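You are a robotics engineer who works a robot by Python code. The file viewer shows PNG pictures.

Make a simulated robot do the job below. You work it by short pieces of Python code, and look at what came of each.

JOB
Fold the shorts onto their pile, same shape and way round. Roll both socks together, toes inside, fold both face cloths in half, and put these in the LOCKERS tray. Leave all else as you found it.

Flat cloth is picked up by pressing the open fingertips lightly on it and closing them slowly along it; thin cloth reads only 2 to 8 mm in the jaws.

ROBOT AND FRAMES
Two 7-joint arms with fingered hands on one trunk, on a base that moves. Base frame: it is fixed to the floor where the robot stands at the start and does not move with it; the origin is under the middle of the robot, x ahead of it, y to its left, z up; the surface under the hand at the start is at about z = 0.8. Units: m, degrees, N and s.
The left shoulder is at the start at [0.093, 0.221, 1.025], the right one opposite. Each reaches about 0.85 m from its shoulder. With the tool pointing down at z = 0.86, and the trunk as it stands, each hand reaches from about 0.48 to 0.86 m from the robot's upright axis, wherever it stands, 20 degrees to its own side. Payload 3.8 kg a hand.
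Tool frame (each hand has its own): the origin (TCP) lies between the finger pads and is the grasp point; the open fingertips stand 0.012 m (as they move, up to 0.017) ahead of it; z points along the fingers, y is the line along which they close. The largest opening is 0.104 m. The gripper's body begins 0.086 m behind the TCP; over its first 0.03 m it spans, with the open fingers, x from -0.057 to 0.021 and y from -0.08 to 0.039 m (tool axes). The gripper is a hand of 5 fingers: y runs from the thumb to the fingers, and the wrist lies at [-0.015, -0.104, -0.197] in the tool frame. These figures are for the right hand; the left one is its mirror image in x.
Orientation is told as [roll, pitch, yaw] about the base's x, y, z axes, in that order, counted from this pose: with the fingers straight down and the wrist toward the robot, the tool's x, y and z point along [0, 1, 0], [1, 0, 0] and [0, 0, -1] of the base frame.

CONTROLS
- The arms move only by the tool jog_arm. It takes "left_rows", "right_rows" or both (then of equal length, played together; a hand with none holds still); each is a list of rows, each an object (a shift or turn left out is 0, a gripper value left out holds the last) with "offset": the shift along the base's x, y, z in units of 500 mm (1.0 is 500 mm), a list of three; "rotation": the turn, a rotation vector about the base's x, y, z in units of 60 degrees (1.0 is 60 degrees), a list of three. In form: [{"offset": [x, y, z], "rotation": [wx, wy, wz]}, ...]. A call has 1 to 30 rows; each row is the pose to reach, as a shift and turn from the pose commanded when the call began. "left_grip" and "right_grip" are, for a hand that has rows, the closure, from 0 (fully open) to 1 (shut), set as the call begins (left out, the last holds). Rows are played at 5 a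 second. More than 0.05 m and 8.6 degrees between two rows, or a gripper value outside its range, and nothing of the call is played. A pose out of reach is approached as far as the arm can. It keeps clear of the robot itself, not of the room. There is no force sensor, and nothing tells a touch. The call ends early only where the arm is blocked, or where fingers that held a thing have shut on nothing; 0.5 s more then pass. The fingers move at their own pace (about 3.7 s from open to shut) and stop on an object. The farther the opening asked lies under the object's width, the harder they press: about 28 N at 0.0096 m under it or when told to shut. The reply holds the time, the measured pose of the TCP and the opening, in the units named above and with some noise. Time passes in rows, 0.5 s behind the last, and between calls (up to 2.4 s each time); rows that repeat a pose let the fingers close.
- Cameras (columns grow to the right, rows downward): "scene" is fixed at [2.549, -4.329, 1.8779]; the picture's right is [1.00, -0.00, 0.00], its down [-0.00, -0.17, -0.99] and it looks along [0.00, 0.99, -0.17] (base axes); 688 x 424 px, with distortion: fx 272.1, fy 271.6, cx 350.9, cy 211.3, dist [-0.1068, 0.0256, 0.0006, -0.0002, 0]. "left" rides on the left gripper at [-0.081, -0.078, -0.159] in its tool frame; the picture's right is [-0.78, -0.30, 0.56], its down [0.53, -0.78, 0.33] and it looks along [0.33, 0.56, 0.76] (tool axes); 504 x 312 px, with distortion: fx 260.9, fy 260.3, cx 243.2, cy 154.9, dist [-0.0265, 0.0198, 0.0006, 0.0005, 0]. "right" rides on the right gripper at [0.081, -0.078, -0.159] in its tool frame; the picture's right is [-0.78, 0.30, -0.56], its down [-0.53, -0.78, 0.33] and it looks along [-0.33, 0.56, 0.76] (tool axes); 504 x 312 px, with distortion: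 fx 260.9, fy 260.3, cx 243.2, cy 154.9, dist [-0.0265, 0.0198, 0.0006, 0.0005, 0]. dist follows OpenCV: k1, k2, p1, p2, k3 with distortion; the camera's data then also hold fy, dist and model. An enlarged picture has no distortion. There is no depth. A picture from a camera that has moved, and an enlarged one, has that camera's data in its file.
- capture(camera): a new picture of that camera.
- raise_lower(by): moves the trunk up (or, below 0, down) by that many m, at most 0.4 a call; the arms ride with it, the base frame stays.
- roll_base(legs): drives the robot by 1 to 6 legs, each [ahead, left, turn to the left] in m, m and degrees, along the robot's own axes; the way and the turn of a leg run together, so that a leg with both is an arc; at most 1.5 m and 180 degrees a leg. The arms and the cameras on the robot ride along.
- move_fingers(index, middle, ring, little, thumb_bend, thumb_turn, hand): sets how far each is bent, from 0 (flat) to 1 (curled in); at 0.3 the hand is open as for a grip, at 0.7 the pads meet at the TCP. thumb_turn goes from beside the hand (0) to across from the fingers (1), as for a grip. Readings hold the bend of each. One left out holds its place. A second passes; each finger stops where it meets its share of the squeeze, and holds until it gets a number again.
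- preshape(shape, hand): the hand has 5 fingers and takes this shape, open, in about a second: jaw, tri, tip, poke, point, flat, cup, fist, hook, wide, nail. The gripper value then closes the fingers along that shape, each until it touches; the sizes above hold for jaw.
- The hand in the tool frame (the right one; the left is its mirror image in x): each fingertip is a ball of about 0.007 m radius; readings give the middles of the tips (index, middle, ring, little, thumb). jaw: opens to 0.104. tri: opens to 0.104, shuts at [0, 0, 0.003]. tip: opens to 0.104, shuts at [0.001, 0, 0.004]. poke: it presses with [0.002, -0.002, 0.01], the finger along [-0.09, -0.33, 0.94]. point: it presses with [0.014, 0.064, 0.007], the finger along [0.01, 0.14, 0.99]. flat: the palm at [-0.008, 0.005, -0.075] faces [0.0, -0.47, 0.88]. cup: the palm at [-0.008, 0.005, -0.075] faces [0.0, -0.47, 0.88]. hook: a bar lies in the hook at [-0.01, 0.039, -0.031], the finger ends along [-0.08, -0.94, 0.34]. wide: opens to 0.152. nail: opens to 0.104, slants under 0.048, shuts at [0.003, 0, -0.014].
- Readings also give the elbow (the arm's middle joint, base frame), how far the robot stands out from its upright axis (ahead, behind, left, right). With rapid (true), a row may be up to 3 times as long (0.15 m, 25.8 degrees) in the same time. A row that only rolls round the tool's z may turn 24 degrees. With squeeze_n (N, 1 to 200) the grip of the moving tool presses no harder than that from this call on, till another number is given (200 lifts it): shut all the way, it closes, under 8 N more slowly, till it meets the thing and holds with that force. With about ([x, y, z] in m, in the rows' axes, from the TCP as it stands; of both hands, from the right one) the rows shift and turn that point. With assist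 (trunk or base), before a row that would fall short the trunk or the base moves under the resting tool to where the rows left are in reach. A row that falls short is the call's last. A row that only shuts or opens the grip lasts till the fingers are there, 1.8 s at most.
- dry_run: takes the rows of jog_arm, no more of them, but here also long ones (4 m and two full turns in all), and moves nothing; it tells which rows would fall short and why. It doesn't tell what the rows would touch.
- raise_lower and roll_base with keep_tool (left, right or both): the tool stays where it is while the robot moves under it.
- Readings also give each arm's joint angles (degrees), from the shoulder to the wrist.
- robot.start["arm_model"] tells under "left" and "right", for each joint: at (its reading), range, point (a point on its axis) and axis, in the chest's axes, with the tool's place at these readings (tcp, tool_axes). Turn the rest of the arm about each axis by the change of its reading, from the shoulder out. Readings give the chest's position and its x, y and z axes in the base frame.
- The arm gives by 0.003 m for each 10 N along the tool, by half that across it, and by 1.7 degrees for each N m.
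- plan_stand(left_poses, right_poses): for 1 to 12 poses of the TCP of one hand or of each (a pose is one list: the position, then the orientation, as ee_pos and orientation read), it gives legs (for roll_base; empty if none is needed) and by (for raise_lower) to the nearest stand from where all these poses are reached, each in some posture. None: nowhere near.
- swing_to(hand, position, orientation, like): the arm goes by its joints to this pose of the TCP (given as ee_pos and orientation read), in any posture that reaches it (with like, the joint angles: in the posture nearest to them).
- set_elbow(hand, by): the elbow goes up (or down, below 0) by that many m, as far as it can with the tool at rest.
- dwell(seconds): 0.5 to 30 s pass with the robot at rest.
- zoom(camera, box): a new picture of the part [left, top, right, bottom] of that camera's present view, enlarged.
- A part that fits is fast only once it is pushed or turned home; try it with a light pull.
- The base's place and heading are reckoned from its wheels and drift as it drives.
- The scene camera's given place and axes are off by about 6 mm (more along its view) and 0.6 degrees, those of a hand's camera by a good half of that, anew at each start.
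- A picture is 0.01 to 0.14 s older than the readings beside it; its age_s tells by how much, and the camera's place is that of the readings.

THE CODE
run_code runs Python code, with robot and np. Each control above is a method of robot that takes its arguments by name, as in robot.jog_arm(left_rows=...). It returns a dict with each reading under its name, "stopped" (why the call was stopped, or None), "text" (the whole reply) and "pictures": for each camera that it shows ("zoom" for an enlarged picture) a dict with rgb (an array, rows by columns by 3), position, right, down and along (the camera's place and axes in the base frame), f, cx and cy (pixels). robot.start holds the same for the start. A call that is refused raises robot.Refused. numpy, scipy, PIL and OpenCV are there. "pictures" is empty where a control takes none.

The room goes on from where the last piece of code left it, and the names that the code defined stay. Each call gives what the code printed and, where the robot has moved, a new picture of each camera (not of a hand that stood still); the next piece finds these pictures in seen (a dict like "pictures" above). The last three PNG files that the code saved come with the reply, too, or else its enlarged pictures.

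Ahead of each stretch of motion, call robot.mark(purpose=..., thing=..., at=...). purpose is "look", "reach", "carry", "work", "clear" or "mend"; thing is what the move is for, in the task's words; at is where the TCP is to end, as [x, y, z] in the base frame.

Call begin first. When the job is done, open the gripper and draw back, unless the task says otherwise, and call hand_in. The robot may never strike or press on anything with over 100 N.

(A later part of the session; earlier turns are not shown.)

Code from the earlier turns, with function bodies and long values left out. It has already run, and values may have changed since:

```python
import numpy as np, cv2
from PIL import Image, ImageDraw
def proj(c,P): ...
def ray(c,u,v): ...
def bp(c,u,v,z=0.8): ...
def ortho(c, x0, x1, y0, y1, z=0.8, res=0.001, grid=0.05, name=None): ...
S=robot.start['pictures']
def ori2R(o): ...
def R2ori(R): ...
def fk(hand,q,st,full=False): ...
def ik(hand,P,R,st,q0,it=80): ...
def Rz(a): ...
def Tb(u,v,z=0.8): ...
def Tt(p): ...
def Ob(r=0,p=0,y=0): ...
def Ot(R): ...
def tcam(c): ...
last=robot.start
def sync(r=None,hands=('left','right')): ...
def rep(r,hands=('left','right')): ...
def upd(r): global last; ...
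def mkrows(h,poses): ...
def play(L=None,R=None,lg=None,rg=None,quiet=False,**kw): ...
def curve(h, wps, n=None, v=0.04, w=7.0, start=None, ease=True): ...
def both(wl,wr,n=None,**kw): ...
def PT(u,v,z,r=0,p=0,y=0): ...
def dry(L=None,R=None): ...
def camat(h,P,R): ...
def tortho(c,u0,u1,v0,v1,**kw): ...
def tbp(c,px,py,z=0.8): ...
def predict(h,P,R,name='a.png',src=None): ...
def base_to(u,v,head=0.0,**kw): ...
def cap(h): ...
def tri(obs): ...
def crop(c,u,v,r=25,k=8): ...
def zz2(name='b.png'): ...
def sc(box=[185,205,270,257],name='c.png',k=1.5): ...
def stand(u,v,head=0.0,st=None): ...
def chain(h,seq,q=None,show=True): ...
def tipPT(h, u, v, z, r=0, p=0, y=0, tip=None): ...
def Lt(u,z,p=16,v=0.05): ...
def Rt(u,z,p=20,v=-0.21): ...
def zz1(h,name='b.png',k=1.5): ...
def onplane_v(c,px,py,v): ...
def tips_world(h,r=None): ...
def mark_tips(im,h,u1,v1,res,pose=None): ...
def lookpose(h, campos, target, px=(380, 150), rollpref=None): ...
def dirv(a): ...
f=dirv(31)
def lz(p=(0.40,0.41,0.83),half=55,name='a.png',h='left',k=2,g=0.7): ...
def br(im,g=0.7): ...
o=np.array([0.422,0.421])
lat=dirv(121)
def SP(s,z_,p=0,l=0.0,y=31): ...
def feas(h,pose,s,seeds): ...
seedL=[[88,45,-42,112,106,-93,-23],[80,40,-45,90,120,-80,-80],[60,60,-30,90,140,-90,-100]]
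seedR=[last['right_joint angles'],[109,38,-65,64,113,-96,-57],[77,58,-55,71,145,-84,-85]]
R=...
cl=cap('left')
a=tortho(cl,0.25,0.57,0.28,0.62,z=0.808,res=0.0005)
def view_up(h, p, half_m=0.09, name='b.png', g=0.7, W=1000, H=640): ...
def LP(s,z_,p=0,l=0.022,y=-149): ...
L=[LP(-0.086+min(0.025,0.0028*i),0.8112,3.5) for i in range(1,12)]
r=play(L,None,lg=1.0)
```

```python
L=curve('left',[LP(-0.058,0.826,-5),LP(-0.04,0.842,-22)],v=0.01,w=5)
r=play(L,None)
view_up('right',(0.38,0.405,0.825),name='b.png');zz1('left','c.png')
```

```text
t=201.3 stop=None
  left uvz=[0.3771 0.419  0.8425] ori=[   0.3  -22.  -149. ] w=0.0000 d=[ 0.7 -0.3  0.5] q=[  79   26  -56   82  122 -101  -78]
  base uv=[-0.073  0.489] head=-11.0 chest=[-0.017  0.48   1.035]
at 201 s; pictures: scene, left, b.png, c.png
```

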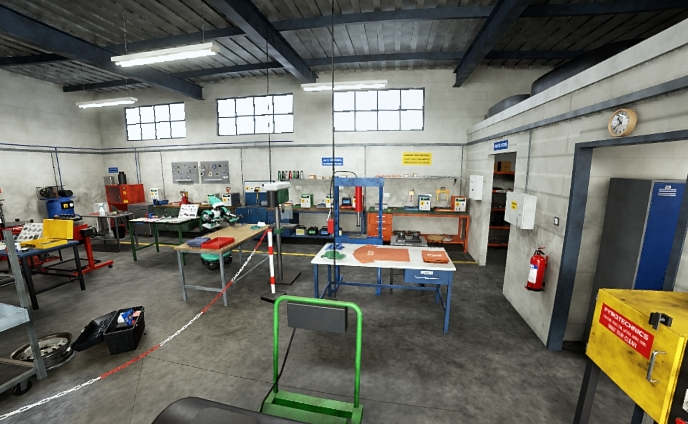

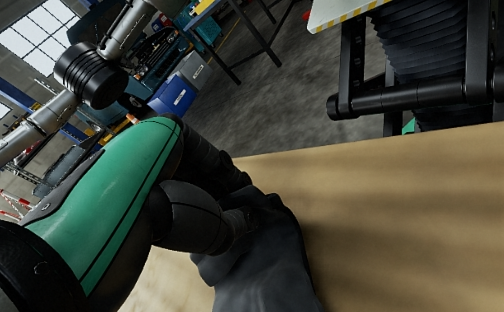

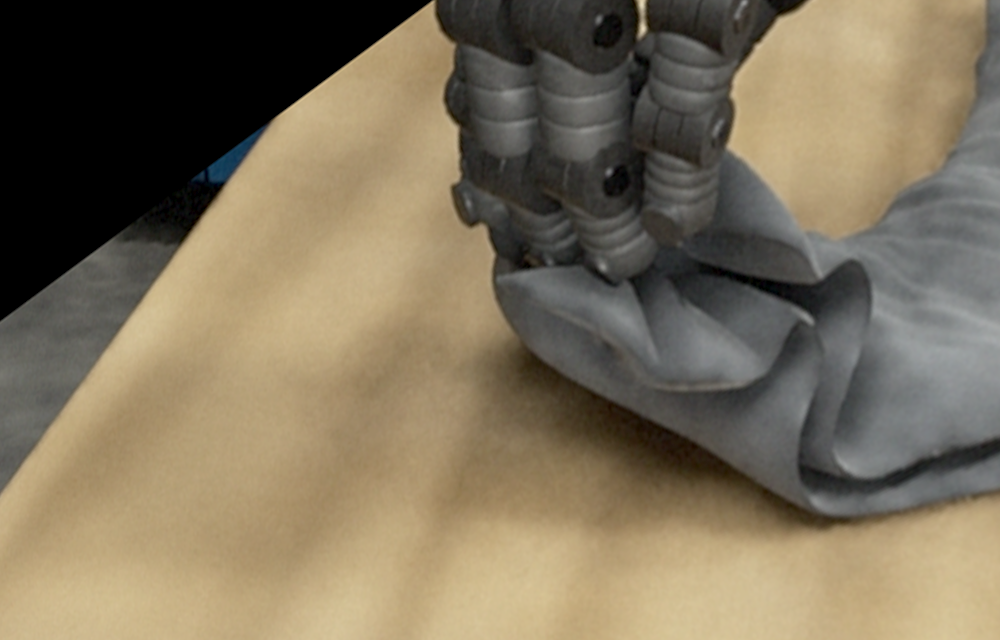

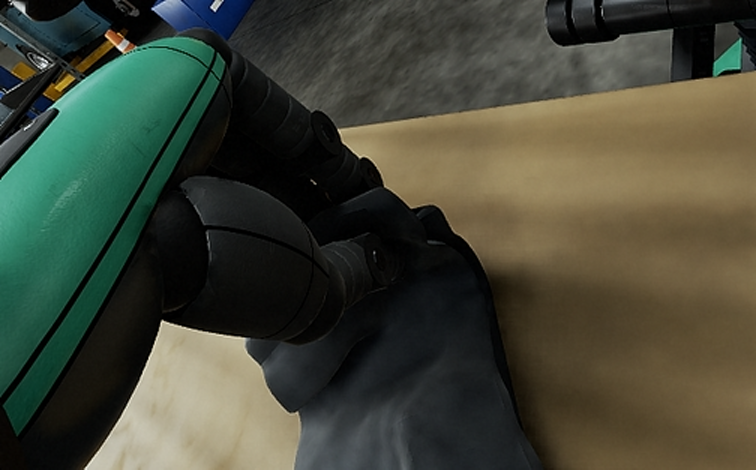

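```python
L=curve('left',[LP(-0.008,0.846,-36),LP(0.022,0.828,-42)],v=0.01,w=5)
dry(L,None)
r=play(L,None)
view_up('right',(0.42,0.43,0.825),name='b.png');zz1('left','c.png')
```

```text
every row is in reach
left fingertips at the last pose, as now bent (base frame): [[0.478, 0.389, 0.829], [0.489, 0.373, 0.826], [0.499, 0.361, 0.827], [0.511, 0.35, 0.838], [0.492, 0.39, 0.82]]
t=203.4 stop=None
  left uvz=[0.4296 0.451  0.8275] ori=[   0.   -42.1 -149.1] w=0.0000 d=[ 0.1 -0.2 -0.5] q=[  79   19  -53   51  132 -115  -92]
  base uv=[-0.073  0.489] head=-11.0 chest=[-0.017  0.48   1.036]
at 203 s; pictures: scene, left, b.png, c.png
```

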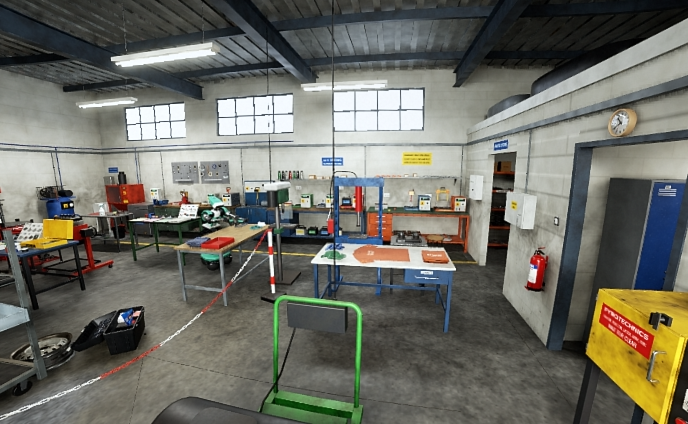

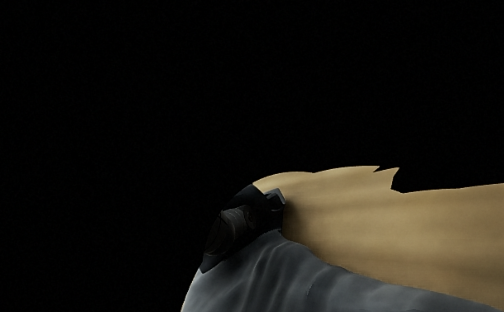

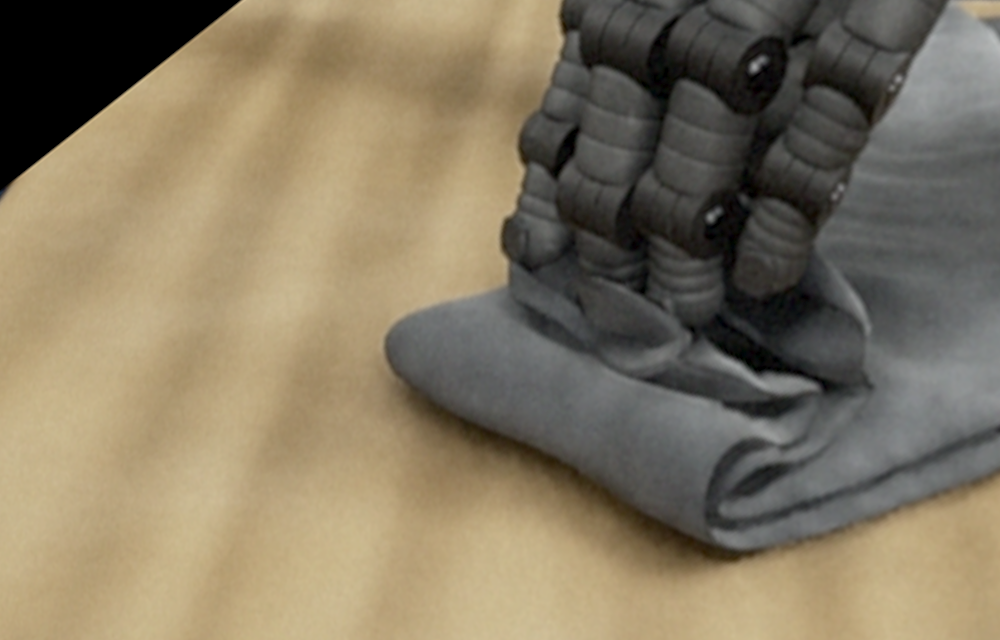

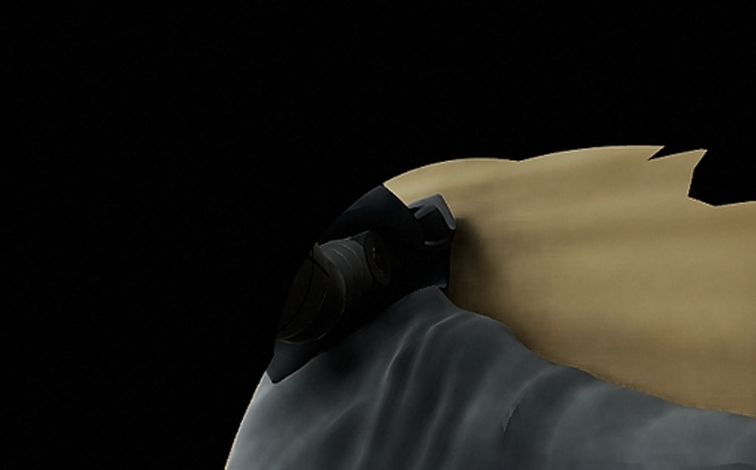

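```python
def LT(s,z_,p,w,l=0.022,y=-149,org=None,ff=None):
    # pose that puts the left fingertips' middle at s,z with opening w
    org=o if org is None else org;ff=dirv(y+180) if ff is None else ff;la=np.array([-ff[1],ff[0]])
    xy=org+ff*s+la*l
    return tipPT('left',xy[0],xy[1],z_,0,p,y,[0,0.005+w*0.53,0.0045])
L=[LT(0.016,0.826,-38,0),LT(0.017,0.823,-32,0),LT(0.018,0.822,-26,0)]
r=play(L,None,quiet=True)
L=[LT(0.018+0.001*i,0.822,min(12,-26+5.5*i),min(0.042,0.0056*i)) for i in range(1,9)]
r=play(L,None,lg=0.6)
view_up('right',(0.43,0.435,0.825),name='b.png');zz1('left','c.png')
```

```text
t=206.2 stop=None
  left uvz=[0.4552 0.467  0.8315] ori=[-1.000e-01  1.200e+01 -1.489e+02] w=0.0422 d=[ 0.2  0.5 -0.6] q=[  91   28  -64   85  100 -103  -80]
  base uv=[-0.073  0.489] head=-11.0 chest=[-0.017  0.48   1.037]
at 207 s; pictures: scene, left, b.png, c.png
```

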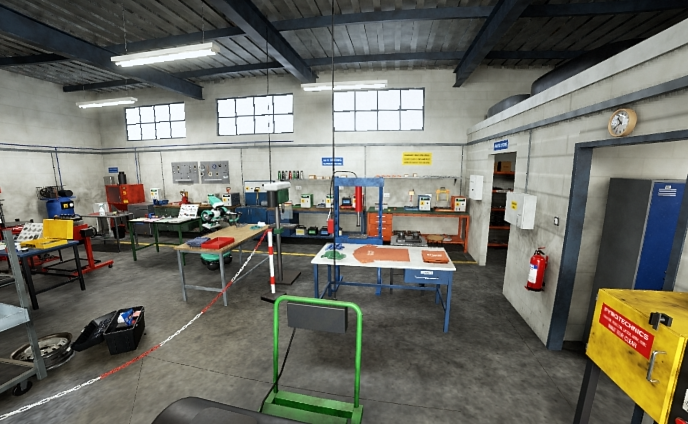

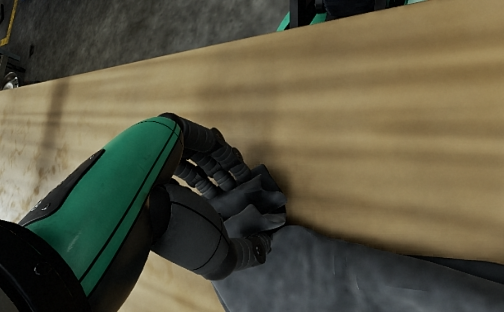

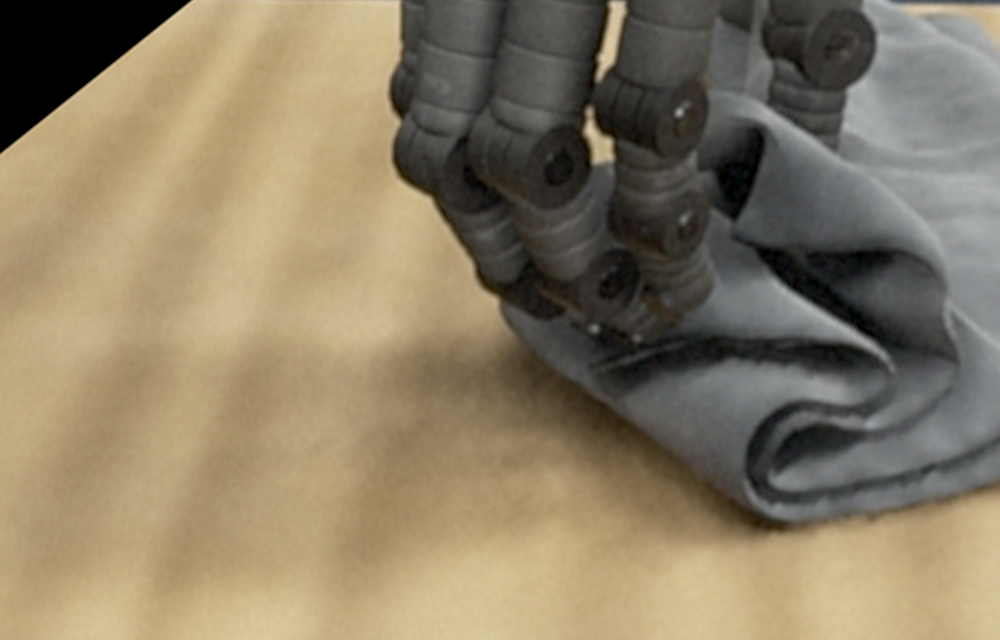

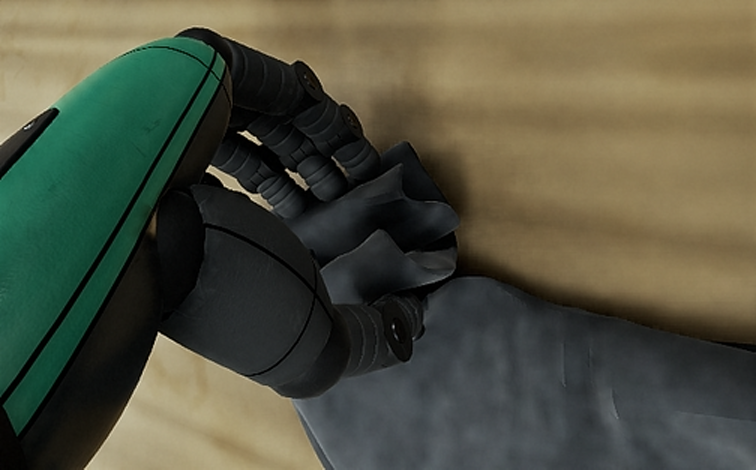

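```python
vw=view_up('right',(0.43,0.435,0.825),name=None)
def sl(p,org=None,a=31):
    org=o if org is None else org;d=np.array(p[:2])-org;return np.round([d@dirv(a),d@dirv(a+90),p[2]],3)
for n_,px,zz in (('back fold right',(748,460),0.812),('bottom',(790,522),0.802),('back fold left',(502,310),0.812),('crest right',(955,360),0.815),('base edge',(1000,490),0.802)):
    print(n_,sl(tbp(vw,*px,zz)))
cl=cap('left')
a=tortho(cl,0.33,0.58,0.33,0.60,z=0.82,res=0.0004);mark_tips(a,'left',0.58,0.60,0.0004);Image.fromarray(br(a,0.55)).save('a.png')
print([sl(Tt(p)) for p in tips_world('left')])
z=sc([222,215,252,235],k=1.5)
```

```text
back fold right [ 0.034 -0.04   0.812]
bottom [ 0.038 -0.047  0.802]
back fold left [0.033 0.036 0.812]
crest right [ 0.087 -0.034  0.815]
base edge [ 0.076 -0.058  0.802]
[array([0.026, 0.028, 0.822]), array([0.026, 0.012, 0.822]), array([ 0.024, -0.005,  0.826]), array([ 0.019, -0.02 ,  0.837]), array([0.082, 0.022, 0.834])]
at 207 s; pictures: a.png, c.png
```

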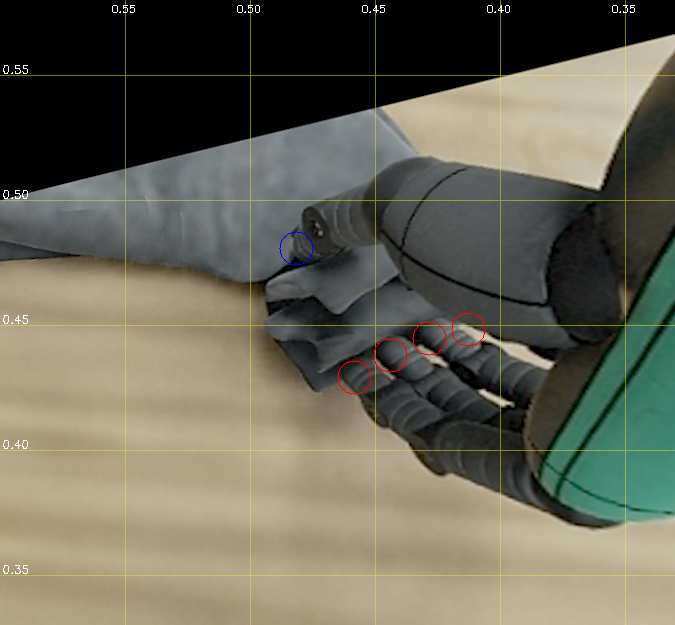

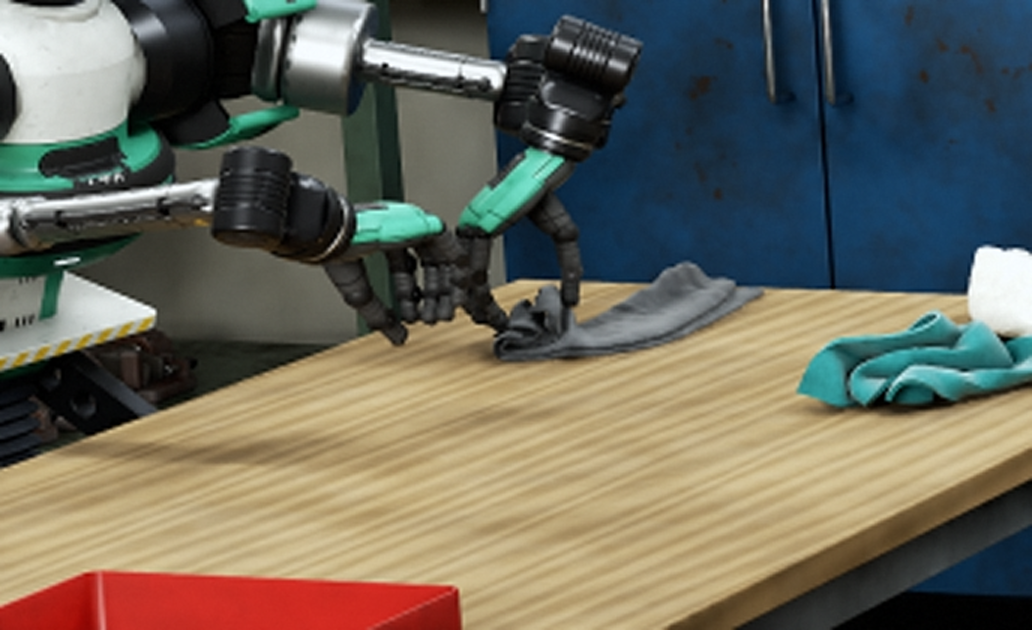

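```python
def FT(sf,zf,st_,zt,l=0.016,y=-149,org=None):
    # pose from finger and thumb tip places in the rolling plane; gives pose and opening
    d=np.hypot(st_-sf,zt-zf);p=np.degrees(np.arctan2(zt-zf,st_-sf))+1
    org=o if org is None else org;ff=dirv(y+180);la=np.array([-ff[1],ff[0]]);xy=org+ff*(sf+st_)/2+la*l
    return tipPT('left',xy[0],xy[1],(zf+zt)/2,0,p,y,[0,0,0.0038]),d-0.0145,p
A=[FT(0.018,0.826,0.080,0.836),FT(0.012,0.819,0.081,0.836),FT(0.011,0.811,0.081,0.835),FT(0.011,0.8085,0.081,0.834)]
print([(round(w,3),round(p)) for _,w,p in A])
r=play([a[0] for a in A],None,lg=1-0.06/0.104)
view_up('right',(0.45,0.445,0.825),name='a.png')
tt=np.linspace(0,1,10)[1:]
kf=np.array([[0,0.011,0.8085,0.081,0.834],[0.4,0.029,0.8088,0.080,0.828],[0.7,0.041,0.813,0.078,0.824],[1,0.051,0.823,0.076,0.822]])
B=[FT(*[np.interp(t,kf[:,0],kf[:,j]) for j in range(1,5)]) for t in tt]
print([(round(w,3),round(p)) for _,w,p in B])
r=play([a[0] for a in B],None,lg=1-0.010/0.104)
print(r['left_fingertips'])
view_up('right',(0.45,0.445,0.825),name='b.png');zz1('left','c.png')
```

```text
[(np.float64(0.048), 10), (np.float64(0.057), 15), (np.float64(0.059), 20), (np.float64(0.06), 21)]
t=207.8 stop=None
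  left uvz=[0.4525 0.4578 0.8248] ori=[   0.    21.2 -148.9] w=0.0581 d=[0.5 0.1 0. ] q=[  92   27  -68   90   92 -102  -76]
  base uv=[-0.073  0.489] head=-11.0 chest=[-0.018  0.48   1.037]
[(np.float64(0.054), 21), (np.float64(0.049), 21), (np.float64(0.043), 21), (np.float64(0.038), 21), (np.float64(0.032), 20), (np.float64(0.026), 18), (np.float64(0.02), 14), (np.float64(0.015), 8), (np.float64(0.011), -1)]
Traceback (most recent call last):
  File "code72", line 15, in <module>
    r=play([a[0] for a in B],None,lg=1-0.010/0.104)
  File "code8", line 45, in play
    r=upd(robot.jog_arm(**a))
          ~~~~~~~~~~~~~^^^^^
Refused: row 9 steps farther than a row can; nothing moved
at 208 s; pictures: scene, left, a.png
```

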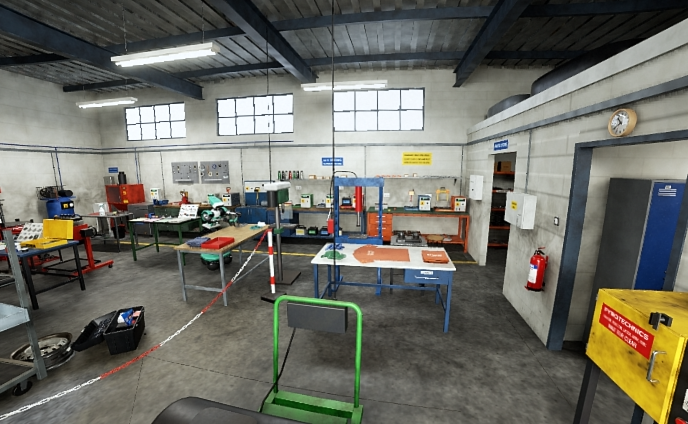

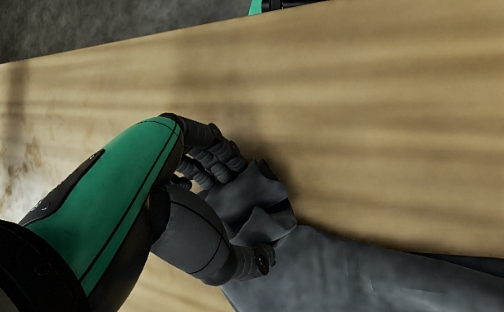

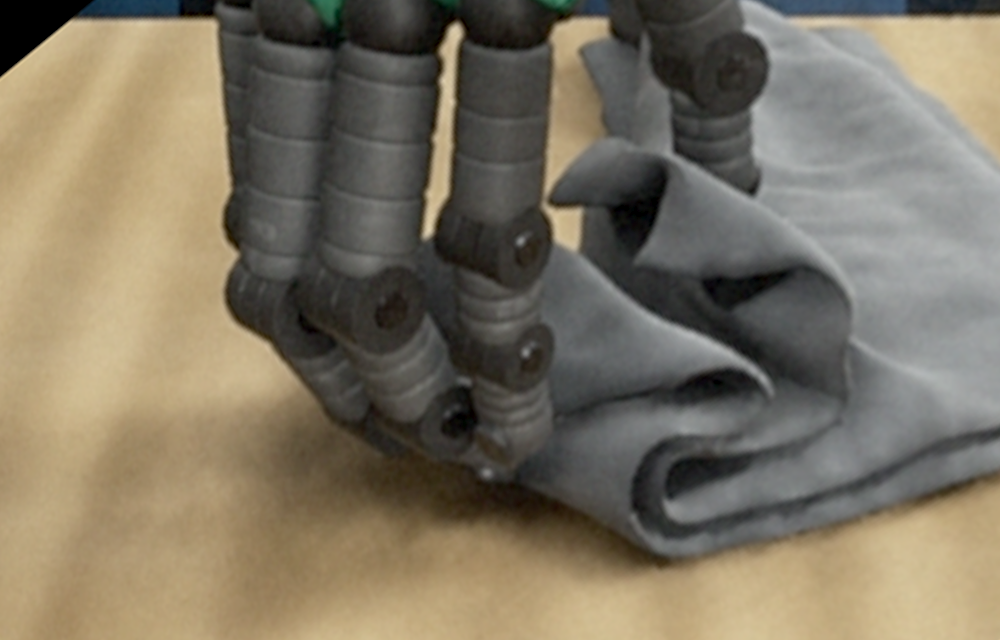

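```python
kf=np.array([[0,0.011,0.8085,0.081,0.834],[0.4,0.029,0.8088,0.080,0.828],[0.7,0.041,0.812,0.078,0.824],[1,0.051,0.819,0.076,0.822]])
B=[FT(*[np.interp(t,kf[:,0],kf[:,j]) for j in range(1,5)],l=0.014) for t in tt]
print([(round(w,3),round(p)) for _,w,p in B])
r=play([a[0] for a in B],None,lg=1-0.010/0.104)
print(r['left_fingertips'])
view_up('right',(0.45,0.445,0.825),name='b.png');zz1('left','c.png')
```

```text
[(np.float64(0.054), 21), (np.float64(0.049), 21), (np.float64(0.043), 21), (np.float64(0.038), 21), (np.float64(0.032), 20), (np.float64(0.026), 19), (np.float64(0.021), 17), (np.float64(0.016), 13), (np.float64(0.011), 8)]
t=210.2 stop=None
  left uvz=[0.4688 0.4654 0.8239] ori=[-1.000e-01  7.600e+00 -1.489e+02] w=0.0110 d=[ 0.  -0.1 -0.4] q=[  91   27  -64   78  102 -103  -84]
  base uv=[-0.073  0.489] head=-11.0 chest=[-0.017  0.48   1.035]
[[-0.0058, 0.012, 0.0039], [0.0112, 0.0129, 0.0048], [0.027, 0.012, 0.0009], [0.0426, 0.014, -0.012], [0.0002, -0.0142, 0.0034]]
at 210 s; pictures: scene, left, b.png, c.png
```

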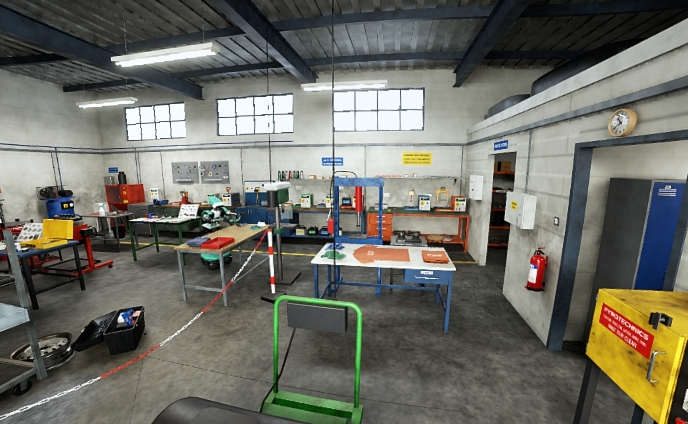

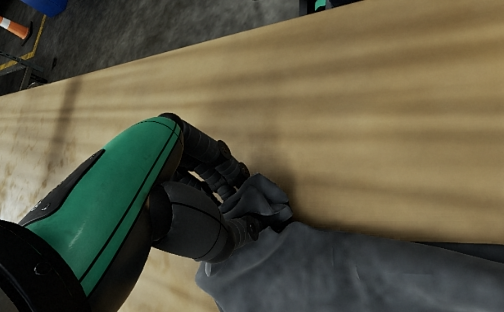

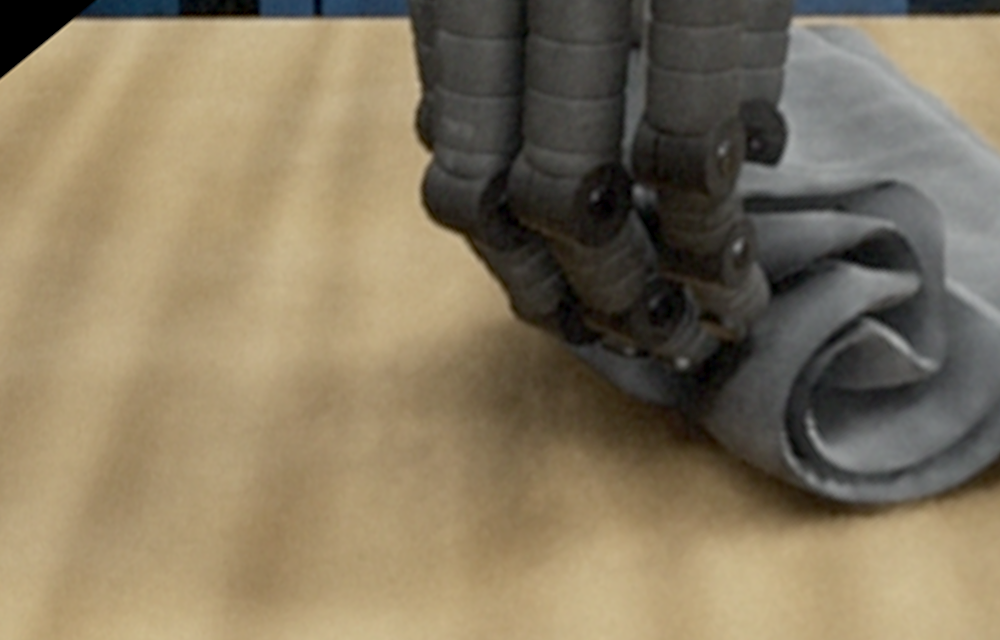

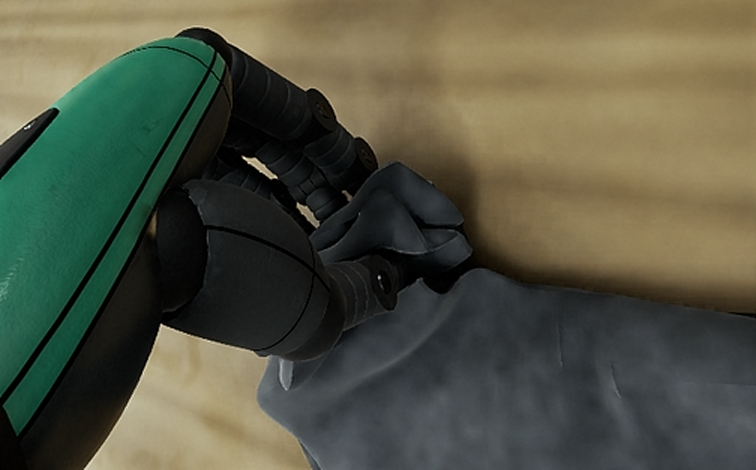

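```python
o2=o+lat*0.008;s0_=0.0685;Rb=0.067;Cb=o2+f*s0_+lat*Rb
def cl_at(sg):
    if sg<=s0_: return o2+f*sg,31.0
    a=min(55.0,np.degrees((sg-s0_)/Rb));p=Cb-dirv(31+a+90)*Rb
    return p+dirv(86)*max(0,sg-s0_-Rb*np.radians(55)),31+a
def RP(sg,ds,z_,p,tip=(0,0,0.0038),l=0.006):
    c,a=cl_at(sg);xy=c+dirv(a)*ds+dirv(a+90)*l
    return tipPT('left',xy[0],xy[1],z_,0,p,a-180,list(tip))
L=curve('left',[RP(0.074,0,0.828,-12),RP(0.092,0,0.829,-36)],v=0.008,w=5)
dry(L,None)
r=play(L,None)
view_up('right',(0.48,0.46,0.825),name='a.png')
def ftip(w): return (0,0.0073+w*0.5,0.0045)
# fingertips keep their place on the back-top of the roll while the thumb opens
L=[RP(0.092+0.001*i,-0.0105+0.0005*i,0.8368,min(8,-36+7*i),ftip(min(0.05,0.011+0.0056*i))) for i in range(1,8)]
r=play(L,None,lg=1-0.05/0.104)
view_up('right',(0.48,0.46,0.825),name='b.png');zz1('left','c.png')
```

```text
every row is in reach
left fingertips at the last pose, as now bent (base frame): [[0.541, 0.407, 0.836], [0.552, 0.394, 0.837], [0.565, 0.384, 0.838], [0.58, 0.377, 0.85], [0.561, 0.417, 0.822]]
t=213.1 stop=None
  left uvz=[0.4912 0.4844 0.832 ] ori=[ 1.00e-01 -3.61e+01 -1.29e+02] w=0.0095 d=[ 0.2  0.4 -0.1] q=[  79   28  -49   55  129 -103  -88]
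  base uv=[-0.073  0.489] head=-11.0 chest=[-0.017  0.48   1.036]
t=215.2 stop=None
  left uvz=[0.5071 0.508  0.8454] ori=[-1.00e-01  8.10e+00 -1.23e+02] w=0.0505 d=[ 0.6  0.2 -0.4] q=[ 92  36 -62  80 102 -96 -68]
  base uv=[-0.073  0.489] head=-11.0 chest=[-0.017  0.48   1.035]
at 215 s; pictures: scene, left, a.png, b.png, c.png
```

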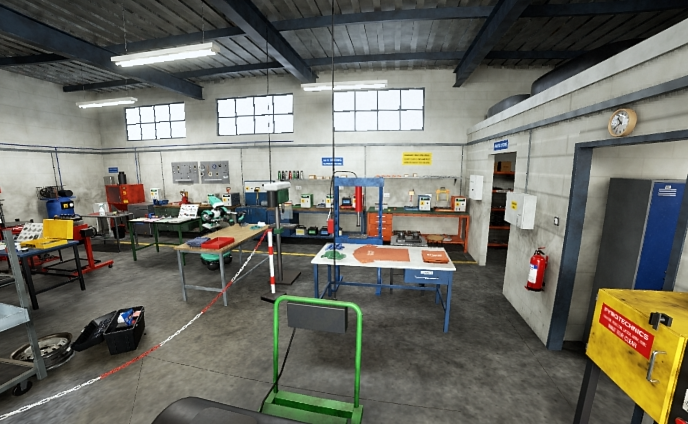

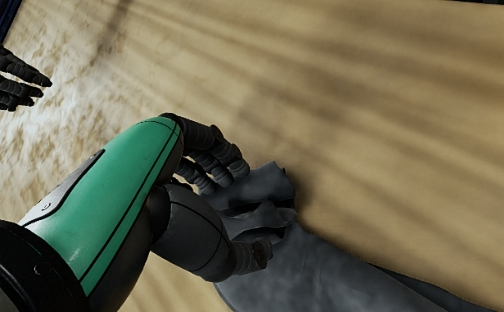

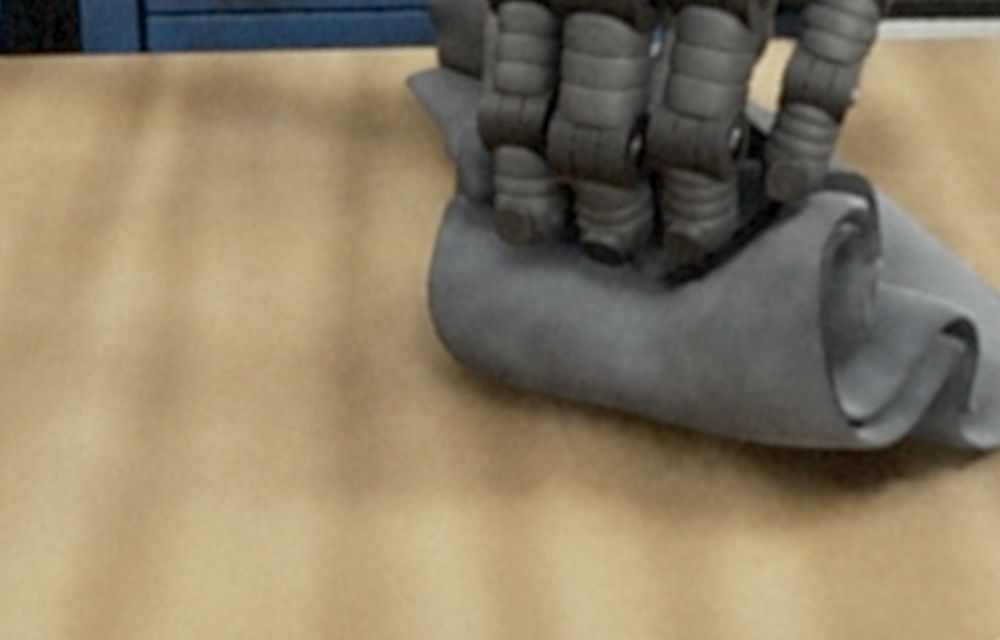

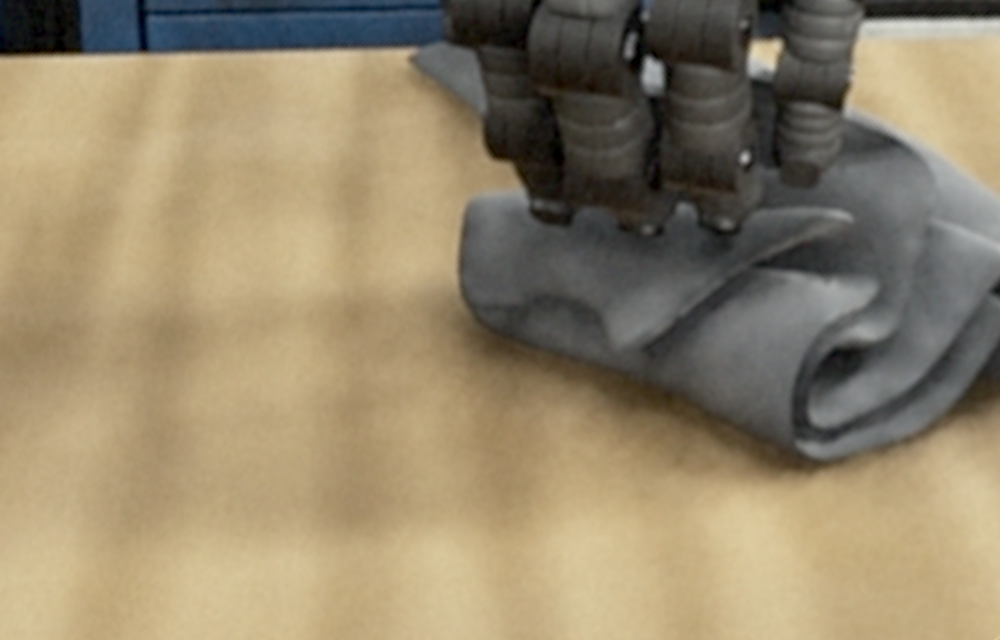

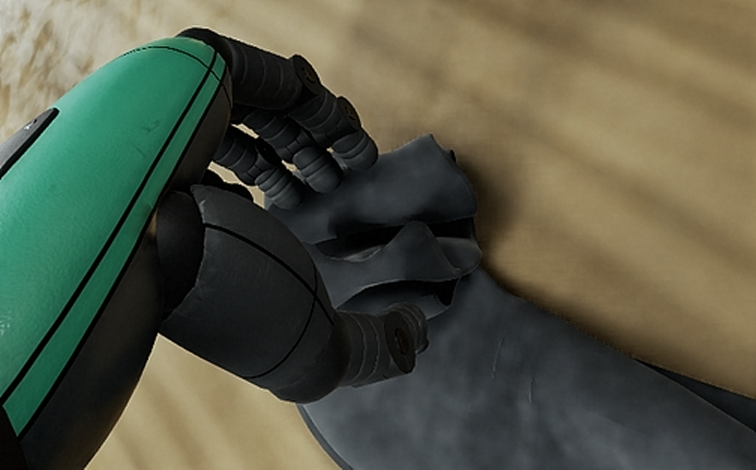

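```python
cl=cap('left')
a=tortho(cl,0.38,0.63,0.38,0.68,z=0.815,res=0.0004);mark_tips(a,'left',0.63,0.68,0.0004);Image.fromarray(br(a,0.55)).save('a.png')
vw=view_up('right',(0.51,0.50,0.82),half_m=0.11,name='b.png')
z=sc([222,215,252,235],k=1.5)
```

```text
at 215 s; pictures: a.png, b.png, c.png
```

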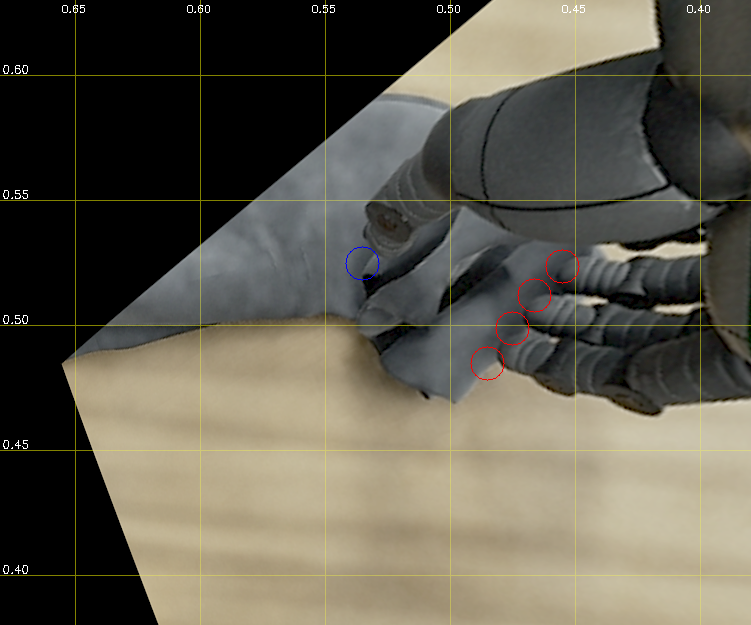

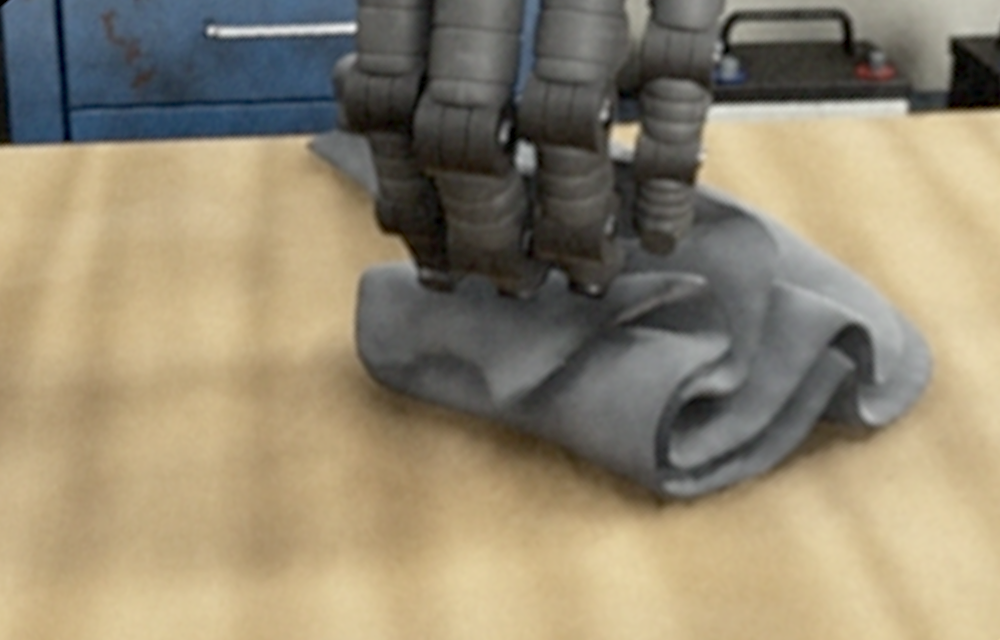

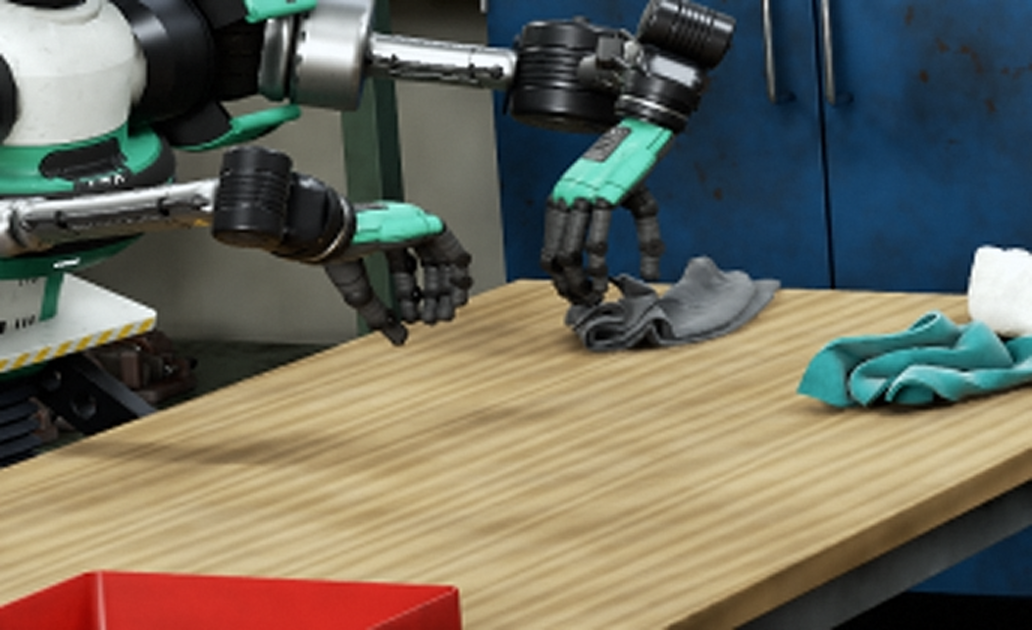

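```python
print(tbp(vw,657,440,0.812),tbp(vw,358,330,0.812),tbp(vw,670,498,0.802),tbp(vw,930,375,0.805),tbp(vw,308,148,0.805))
for pose in [(0.37,0.30,0.92,0,-20,20),(0.38,0.27,0.92,0,-25,25),(0.40,0.25,0.92,0,-25,30),(0.36,0.25,0.93,0,-15,30)]:
    q,e=feas('right',PT(*pose),last,seedR[:2]);c=tcam(camat('right',*PT(*pose)))
    print('   R',pose,np.round(q),'OK' if e<2e-3 else 'X%.0f'%(e*1000),np.round(c['position'],2),np.round(proj(c,[0.53,0.33,0.82])),np.round(proj(c,[0.52,0.52,0.82])))
```

```text
[0.53188223 0.44786495 0.812     ] [0.48124164 0.52055144 0.812     ] [0.53307501 0.44129878 0.802     ] [0.60543502 0.48549701 0.805     ] [0.49002441 0.68825367 0.805     ]
   R (0.37, 0.3, 0.92, 0, -20, 20) [ 92.  72. -63. 142.  60. -58.  45.] X10 [0.22 0.33 1.04] [222. 161.] [124.  67.]
   R (0.38, 0.27, 0.92, 0, -25, 25) [ 97.  84. -73. 142.  64. -39.  36.] OK [0.22 0.28 1.03] [206. 164.] [113.  70.]
   R (0.4, 0.25, 0.92, 0, -25, 30) [ 97.  83. -73. 134.  79. -35.  17.] OK [0.24 0.25 1.03] [197. 162.] [111.  66.]
   R (0.36, 0.25, 0.93, 0, -15, 30) [102.  84. -71. 137.  87. -50.  17.] OK [0.22 0.26 1.06] [223. 140.] [147.  46.]
at 215 s; pictures: none, as the robot has not moved
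```

```python
org=np.array([0.500,0.474]);ya=42-180
def F2(*a,l=0.008): return FT(*a,l=l,y=ya,org=org)
L=curve('left',[F2(-0.008,0.845,0.05,0.858)[0],F2(-0.017,0.838,0.029,0.851)[0],F2(-0.015,0.812,0.028,0.826)[0],F2(-0.014,0.809,0.028,0.823)[0]],v=0.009,w=5)
r=play(L,None,lg=1-0.030/0.104)
view_up('right',(0.51,0.49,0.825),name='a.png')
kf=np.array([[0,-0.014,0.809,0.028,0.823],[0.75,0.006,0.8092,0.028,0.8205],[1,0.012,0.8105,0.028,0.8192]])
B=[F2(*[np.interp(t,kf[:,0],kf[:,j]) for j in range(1,5)]) for t in np.linspace(0,1,7)[1:]]
print([(round(w,3),round(p)) for _,w,p in B])
r=play([a[0] for a in B]+[B[-1][0]],None,lg=1.0)
print(r['left_fingertips'])
view_up('right',(0.51,0.49,0.825),name='b.png');zz1('left','c.png')
```

```text
t=217.6 stop=None
  left uvz=[0.4992 0.484  0.8192] ori=[   0.    19.4 -138. ] w=0.0300 d=[ 0.3  0.2 -0.4] q=[ 94  30 -69  81  94 -99 -76]
  base uv=[-0.073  0.489] head=-11.0 chest=[-0.017  0.48   1.035]
[(np.float64(0.025), 21), (np.float64(0.021), 22), (np.float64(0.017), 24), (np.float64(0.012), 27), (np.float64(0.008), 29), (np.float64(0.004), 30)]
t=219.5 stop=None
  left uvz=[0.509  0.492  0.8183] ori=[ 1.00e-01  2.97e+01 -1.38e+02] w=0.0000 d=[ 0.9 -0.1  0.1] q=[ 96  29 -72  85  86 -99 -73]
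  base uv=[-0.073  0.489] head=-11.0 chest=[-0.017  0.48   1.035]
[[-0.0072, 0.0063, 0.0058], [0.0118, 0.0055, 0.0052], [0.0271, 0.0, 0.0009], [0.0433, 0.0014, -0.0121], [0.0002, -0.014, 0.0049]]
at 220 s; pictures: scene, left, a.png, b.png, c.png
```

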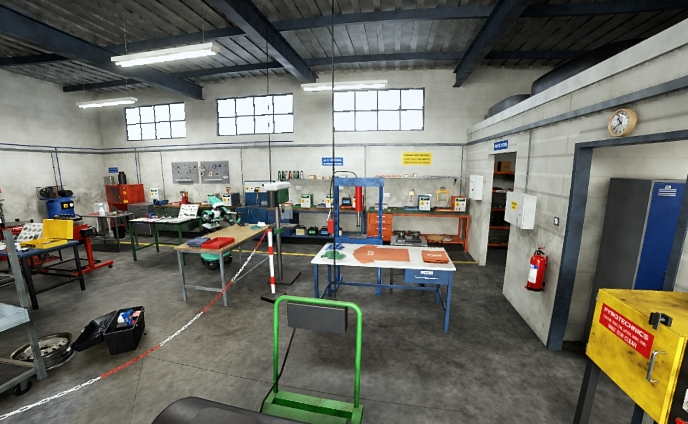

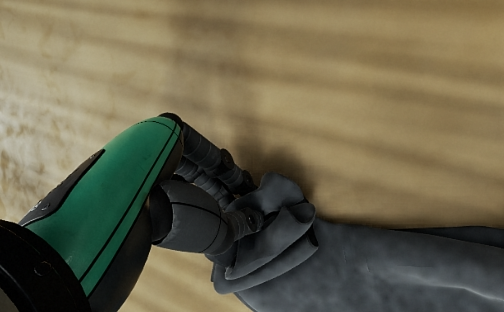

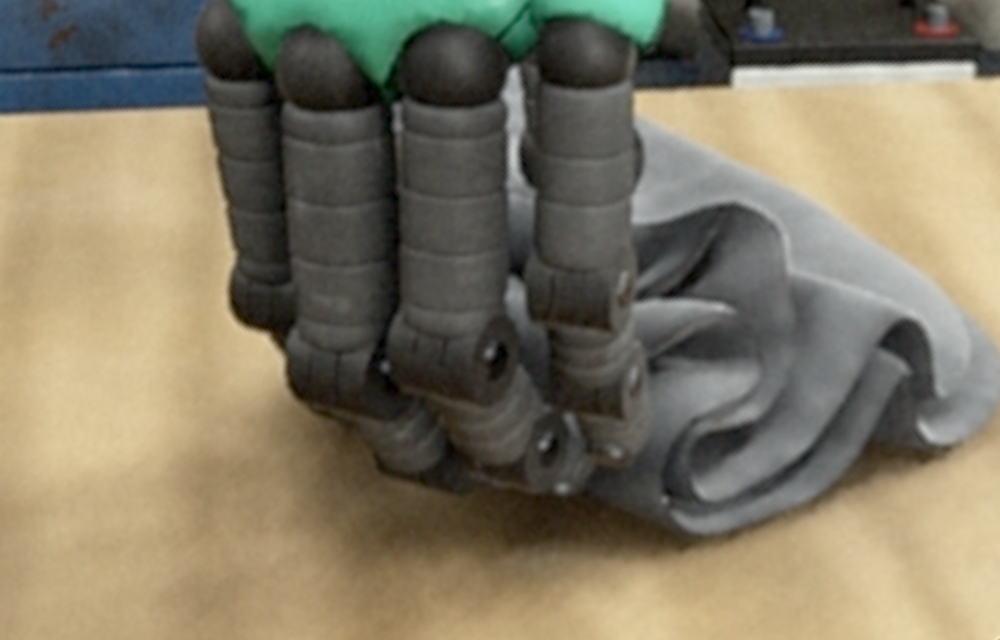

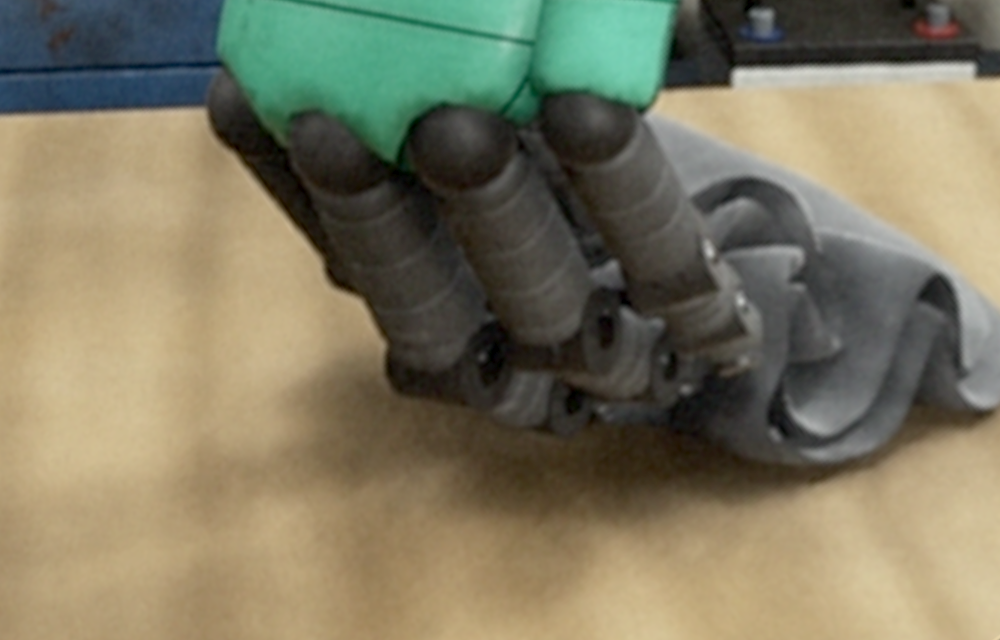

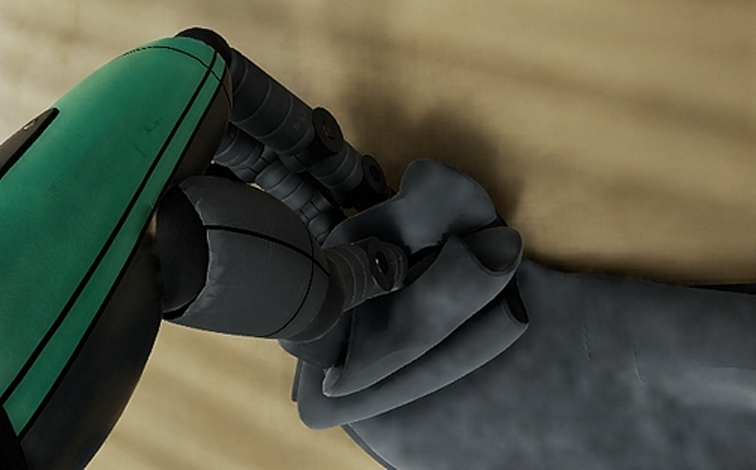

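```python
Rv=[PT(0.46,0.15,0.93,0,-25,55),PT(0.385,0.27,0.92,0,-25,24)]
L,R=both([PT(0.512,0.47,0.835,0,22,-136),PT(0.52,0.40,0.842,0,14,-133),PT(0.525,0.325,0.842,0,8,-130)],Rv,v=0.02)
dry(L,R)
r=play(L,R)
view_up('right',(0.53,0.38,0.825),half_m=0.12,name='b.png');zz1('left','c.png')
cl=cap('left');cr=cap('right')
a=tortho(cl,0.40,0.70,0.25,0.60,z=0.808,res=0.0005);b=tortho(cr,0.40,0.70,0.25,0.60,z=0.808,res=0.0005)
Image.fromarray(br(np.hstack([a,b]))).save('a.png')
```

```text
every row is in reach
left fingertips at the last pose, as now bent (base frame): [[0.557, 0.249, 0.836], [0.571, 0.236, 0.836], [0.584, 0.229, 0.841], [0.592, 0.215, 0.854], [0.575, 0.257, 0.84]]
right fingertips at the last pose, as now bent (base frame): [[0.429, 0.223, 0.921], [0.435, 0.207, 0.922], [0.438, 0.19, 0.925], [0.439, 0.175, 0.937], [0.409, 0.211, 0.911]]
t=223.2 stop=None
  left uvz=[0.5255 0.3245 0.8423] ori=[ 1.000e-01  8.100e+00 -1.299e+02] w=0.0000 d=[ 0.5 -0.5  0.3] q=[103  -4 -68  32  97 -95 -81]
  right uvz=[0.3851 0.2704 0.9197] ori=[  0.1 -24.7  23.9] w=0.0084 d=[ 0.1  0.4 -0.3] q=[ 86  82 -62 141  62 -42  37]
  base uv=[-0.073  0.489] head=-11.0 chest=[-0.018  0.48   1.036]
at 223 s; pictures: scene, right, left, b.png, c.png, a.png
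```

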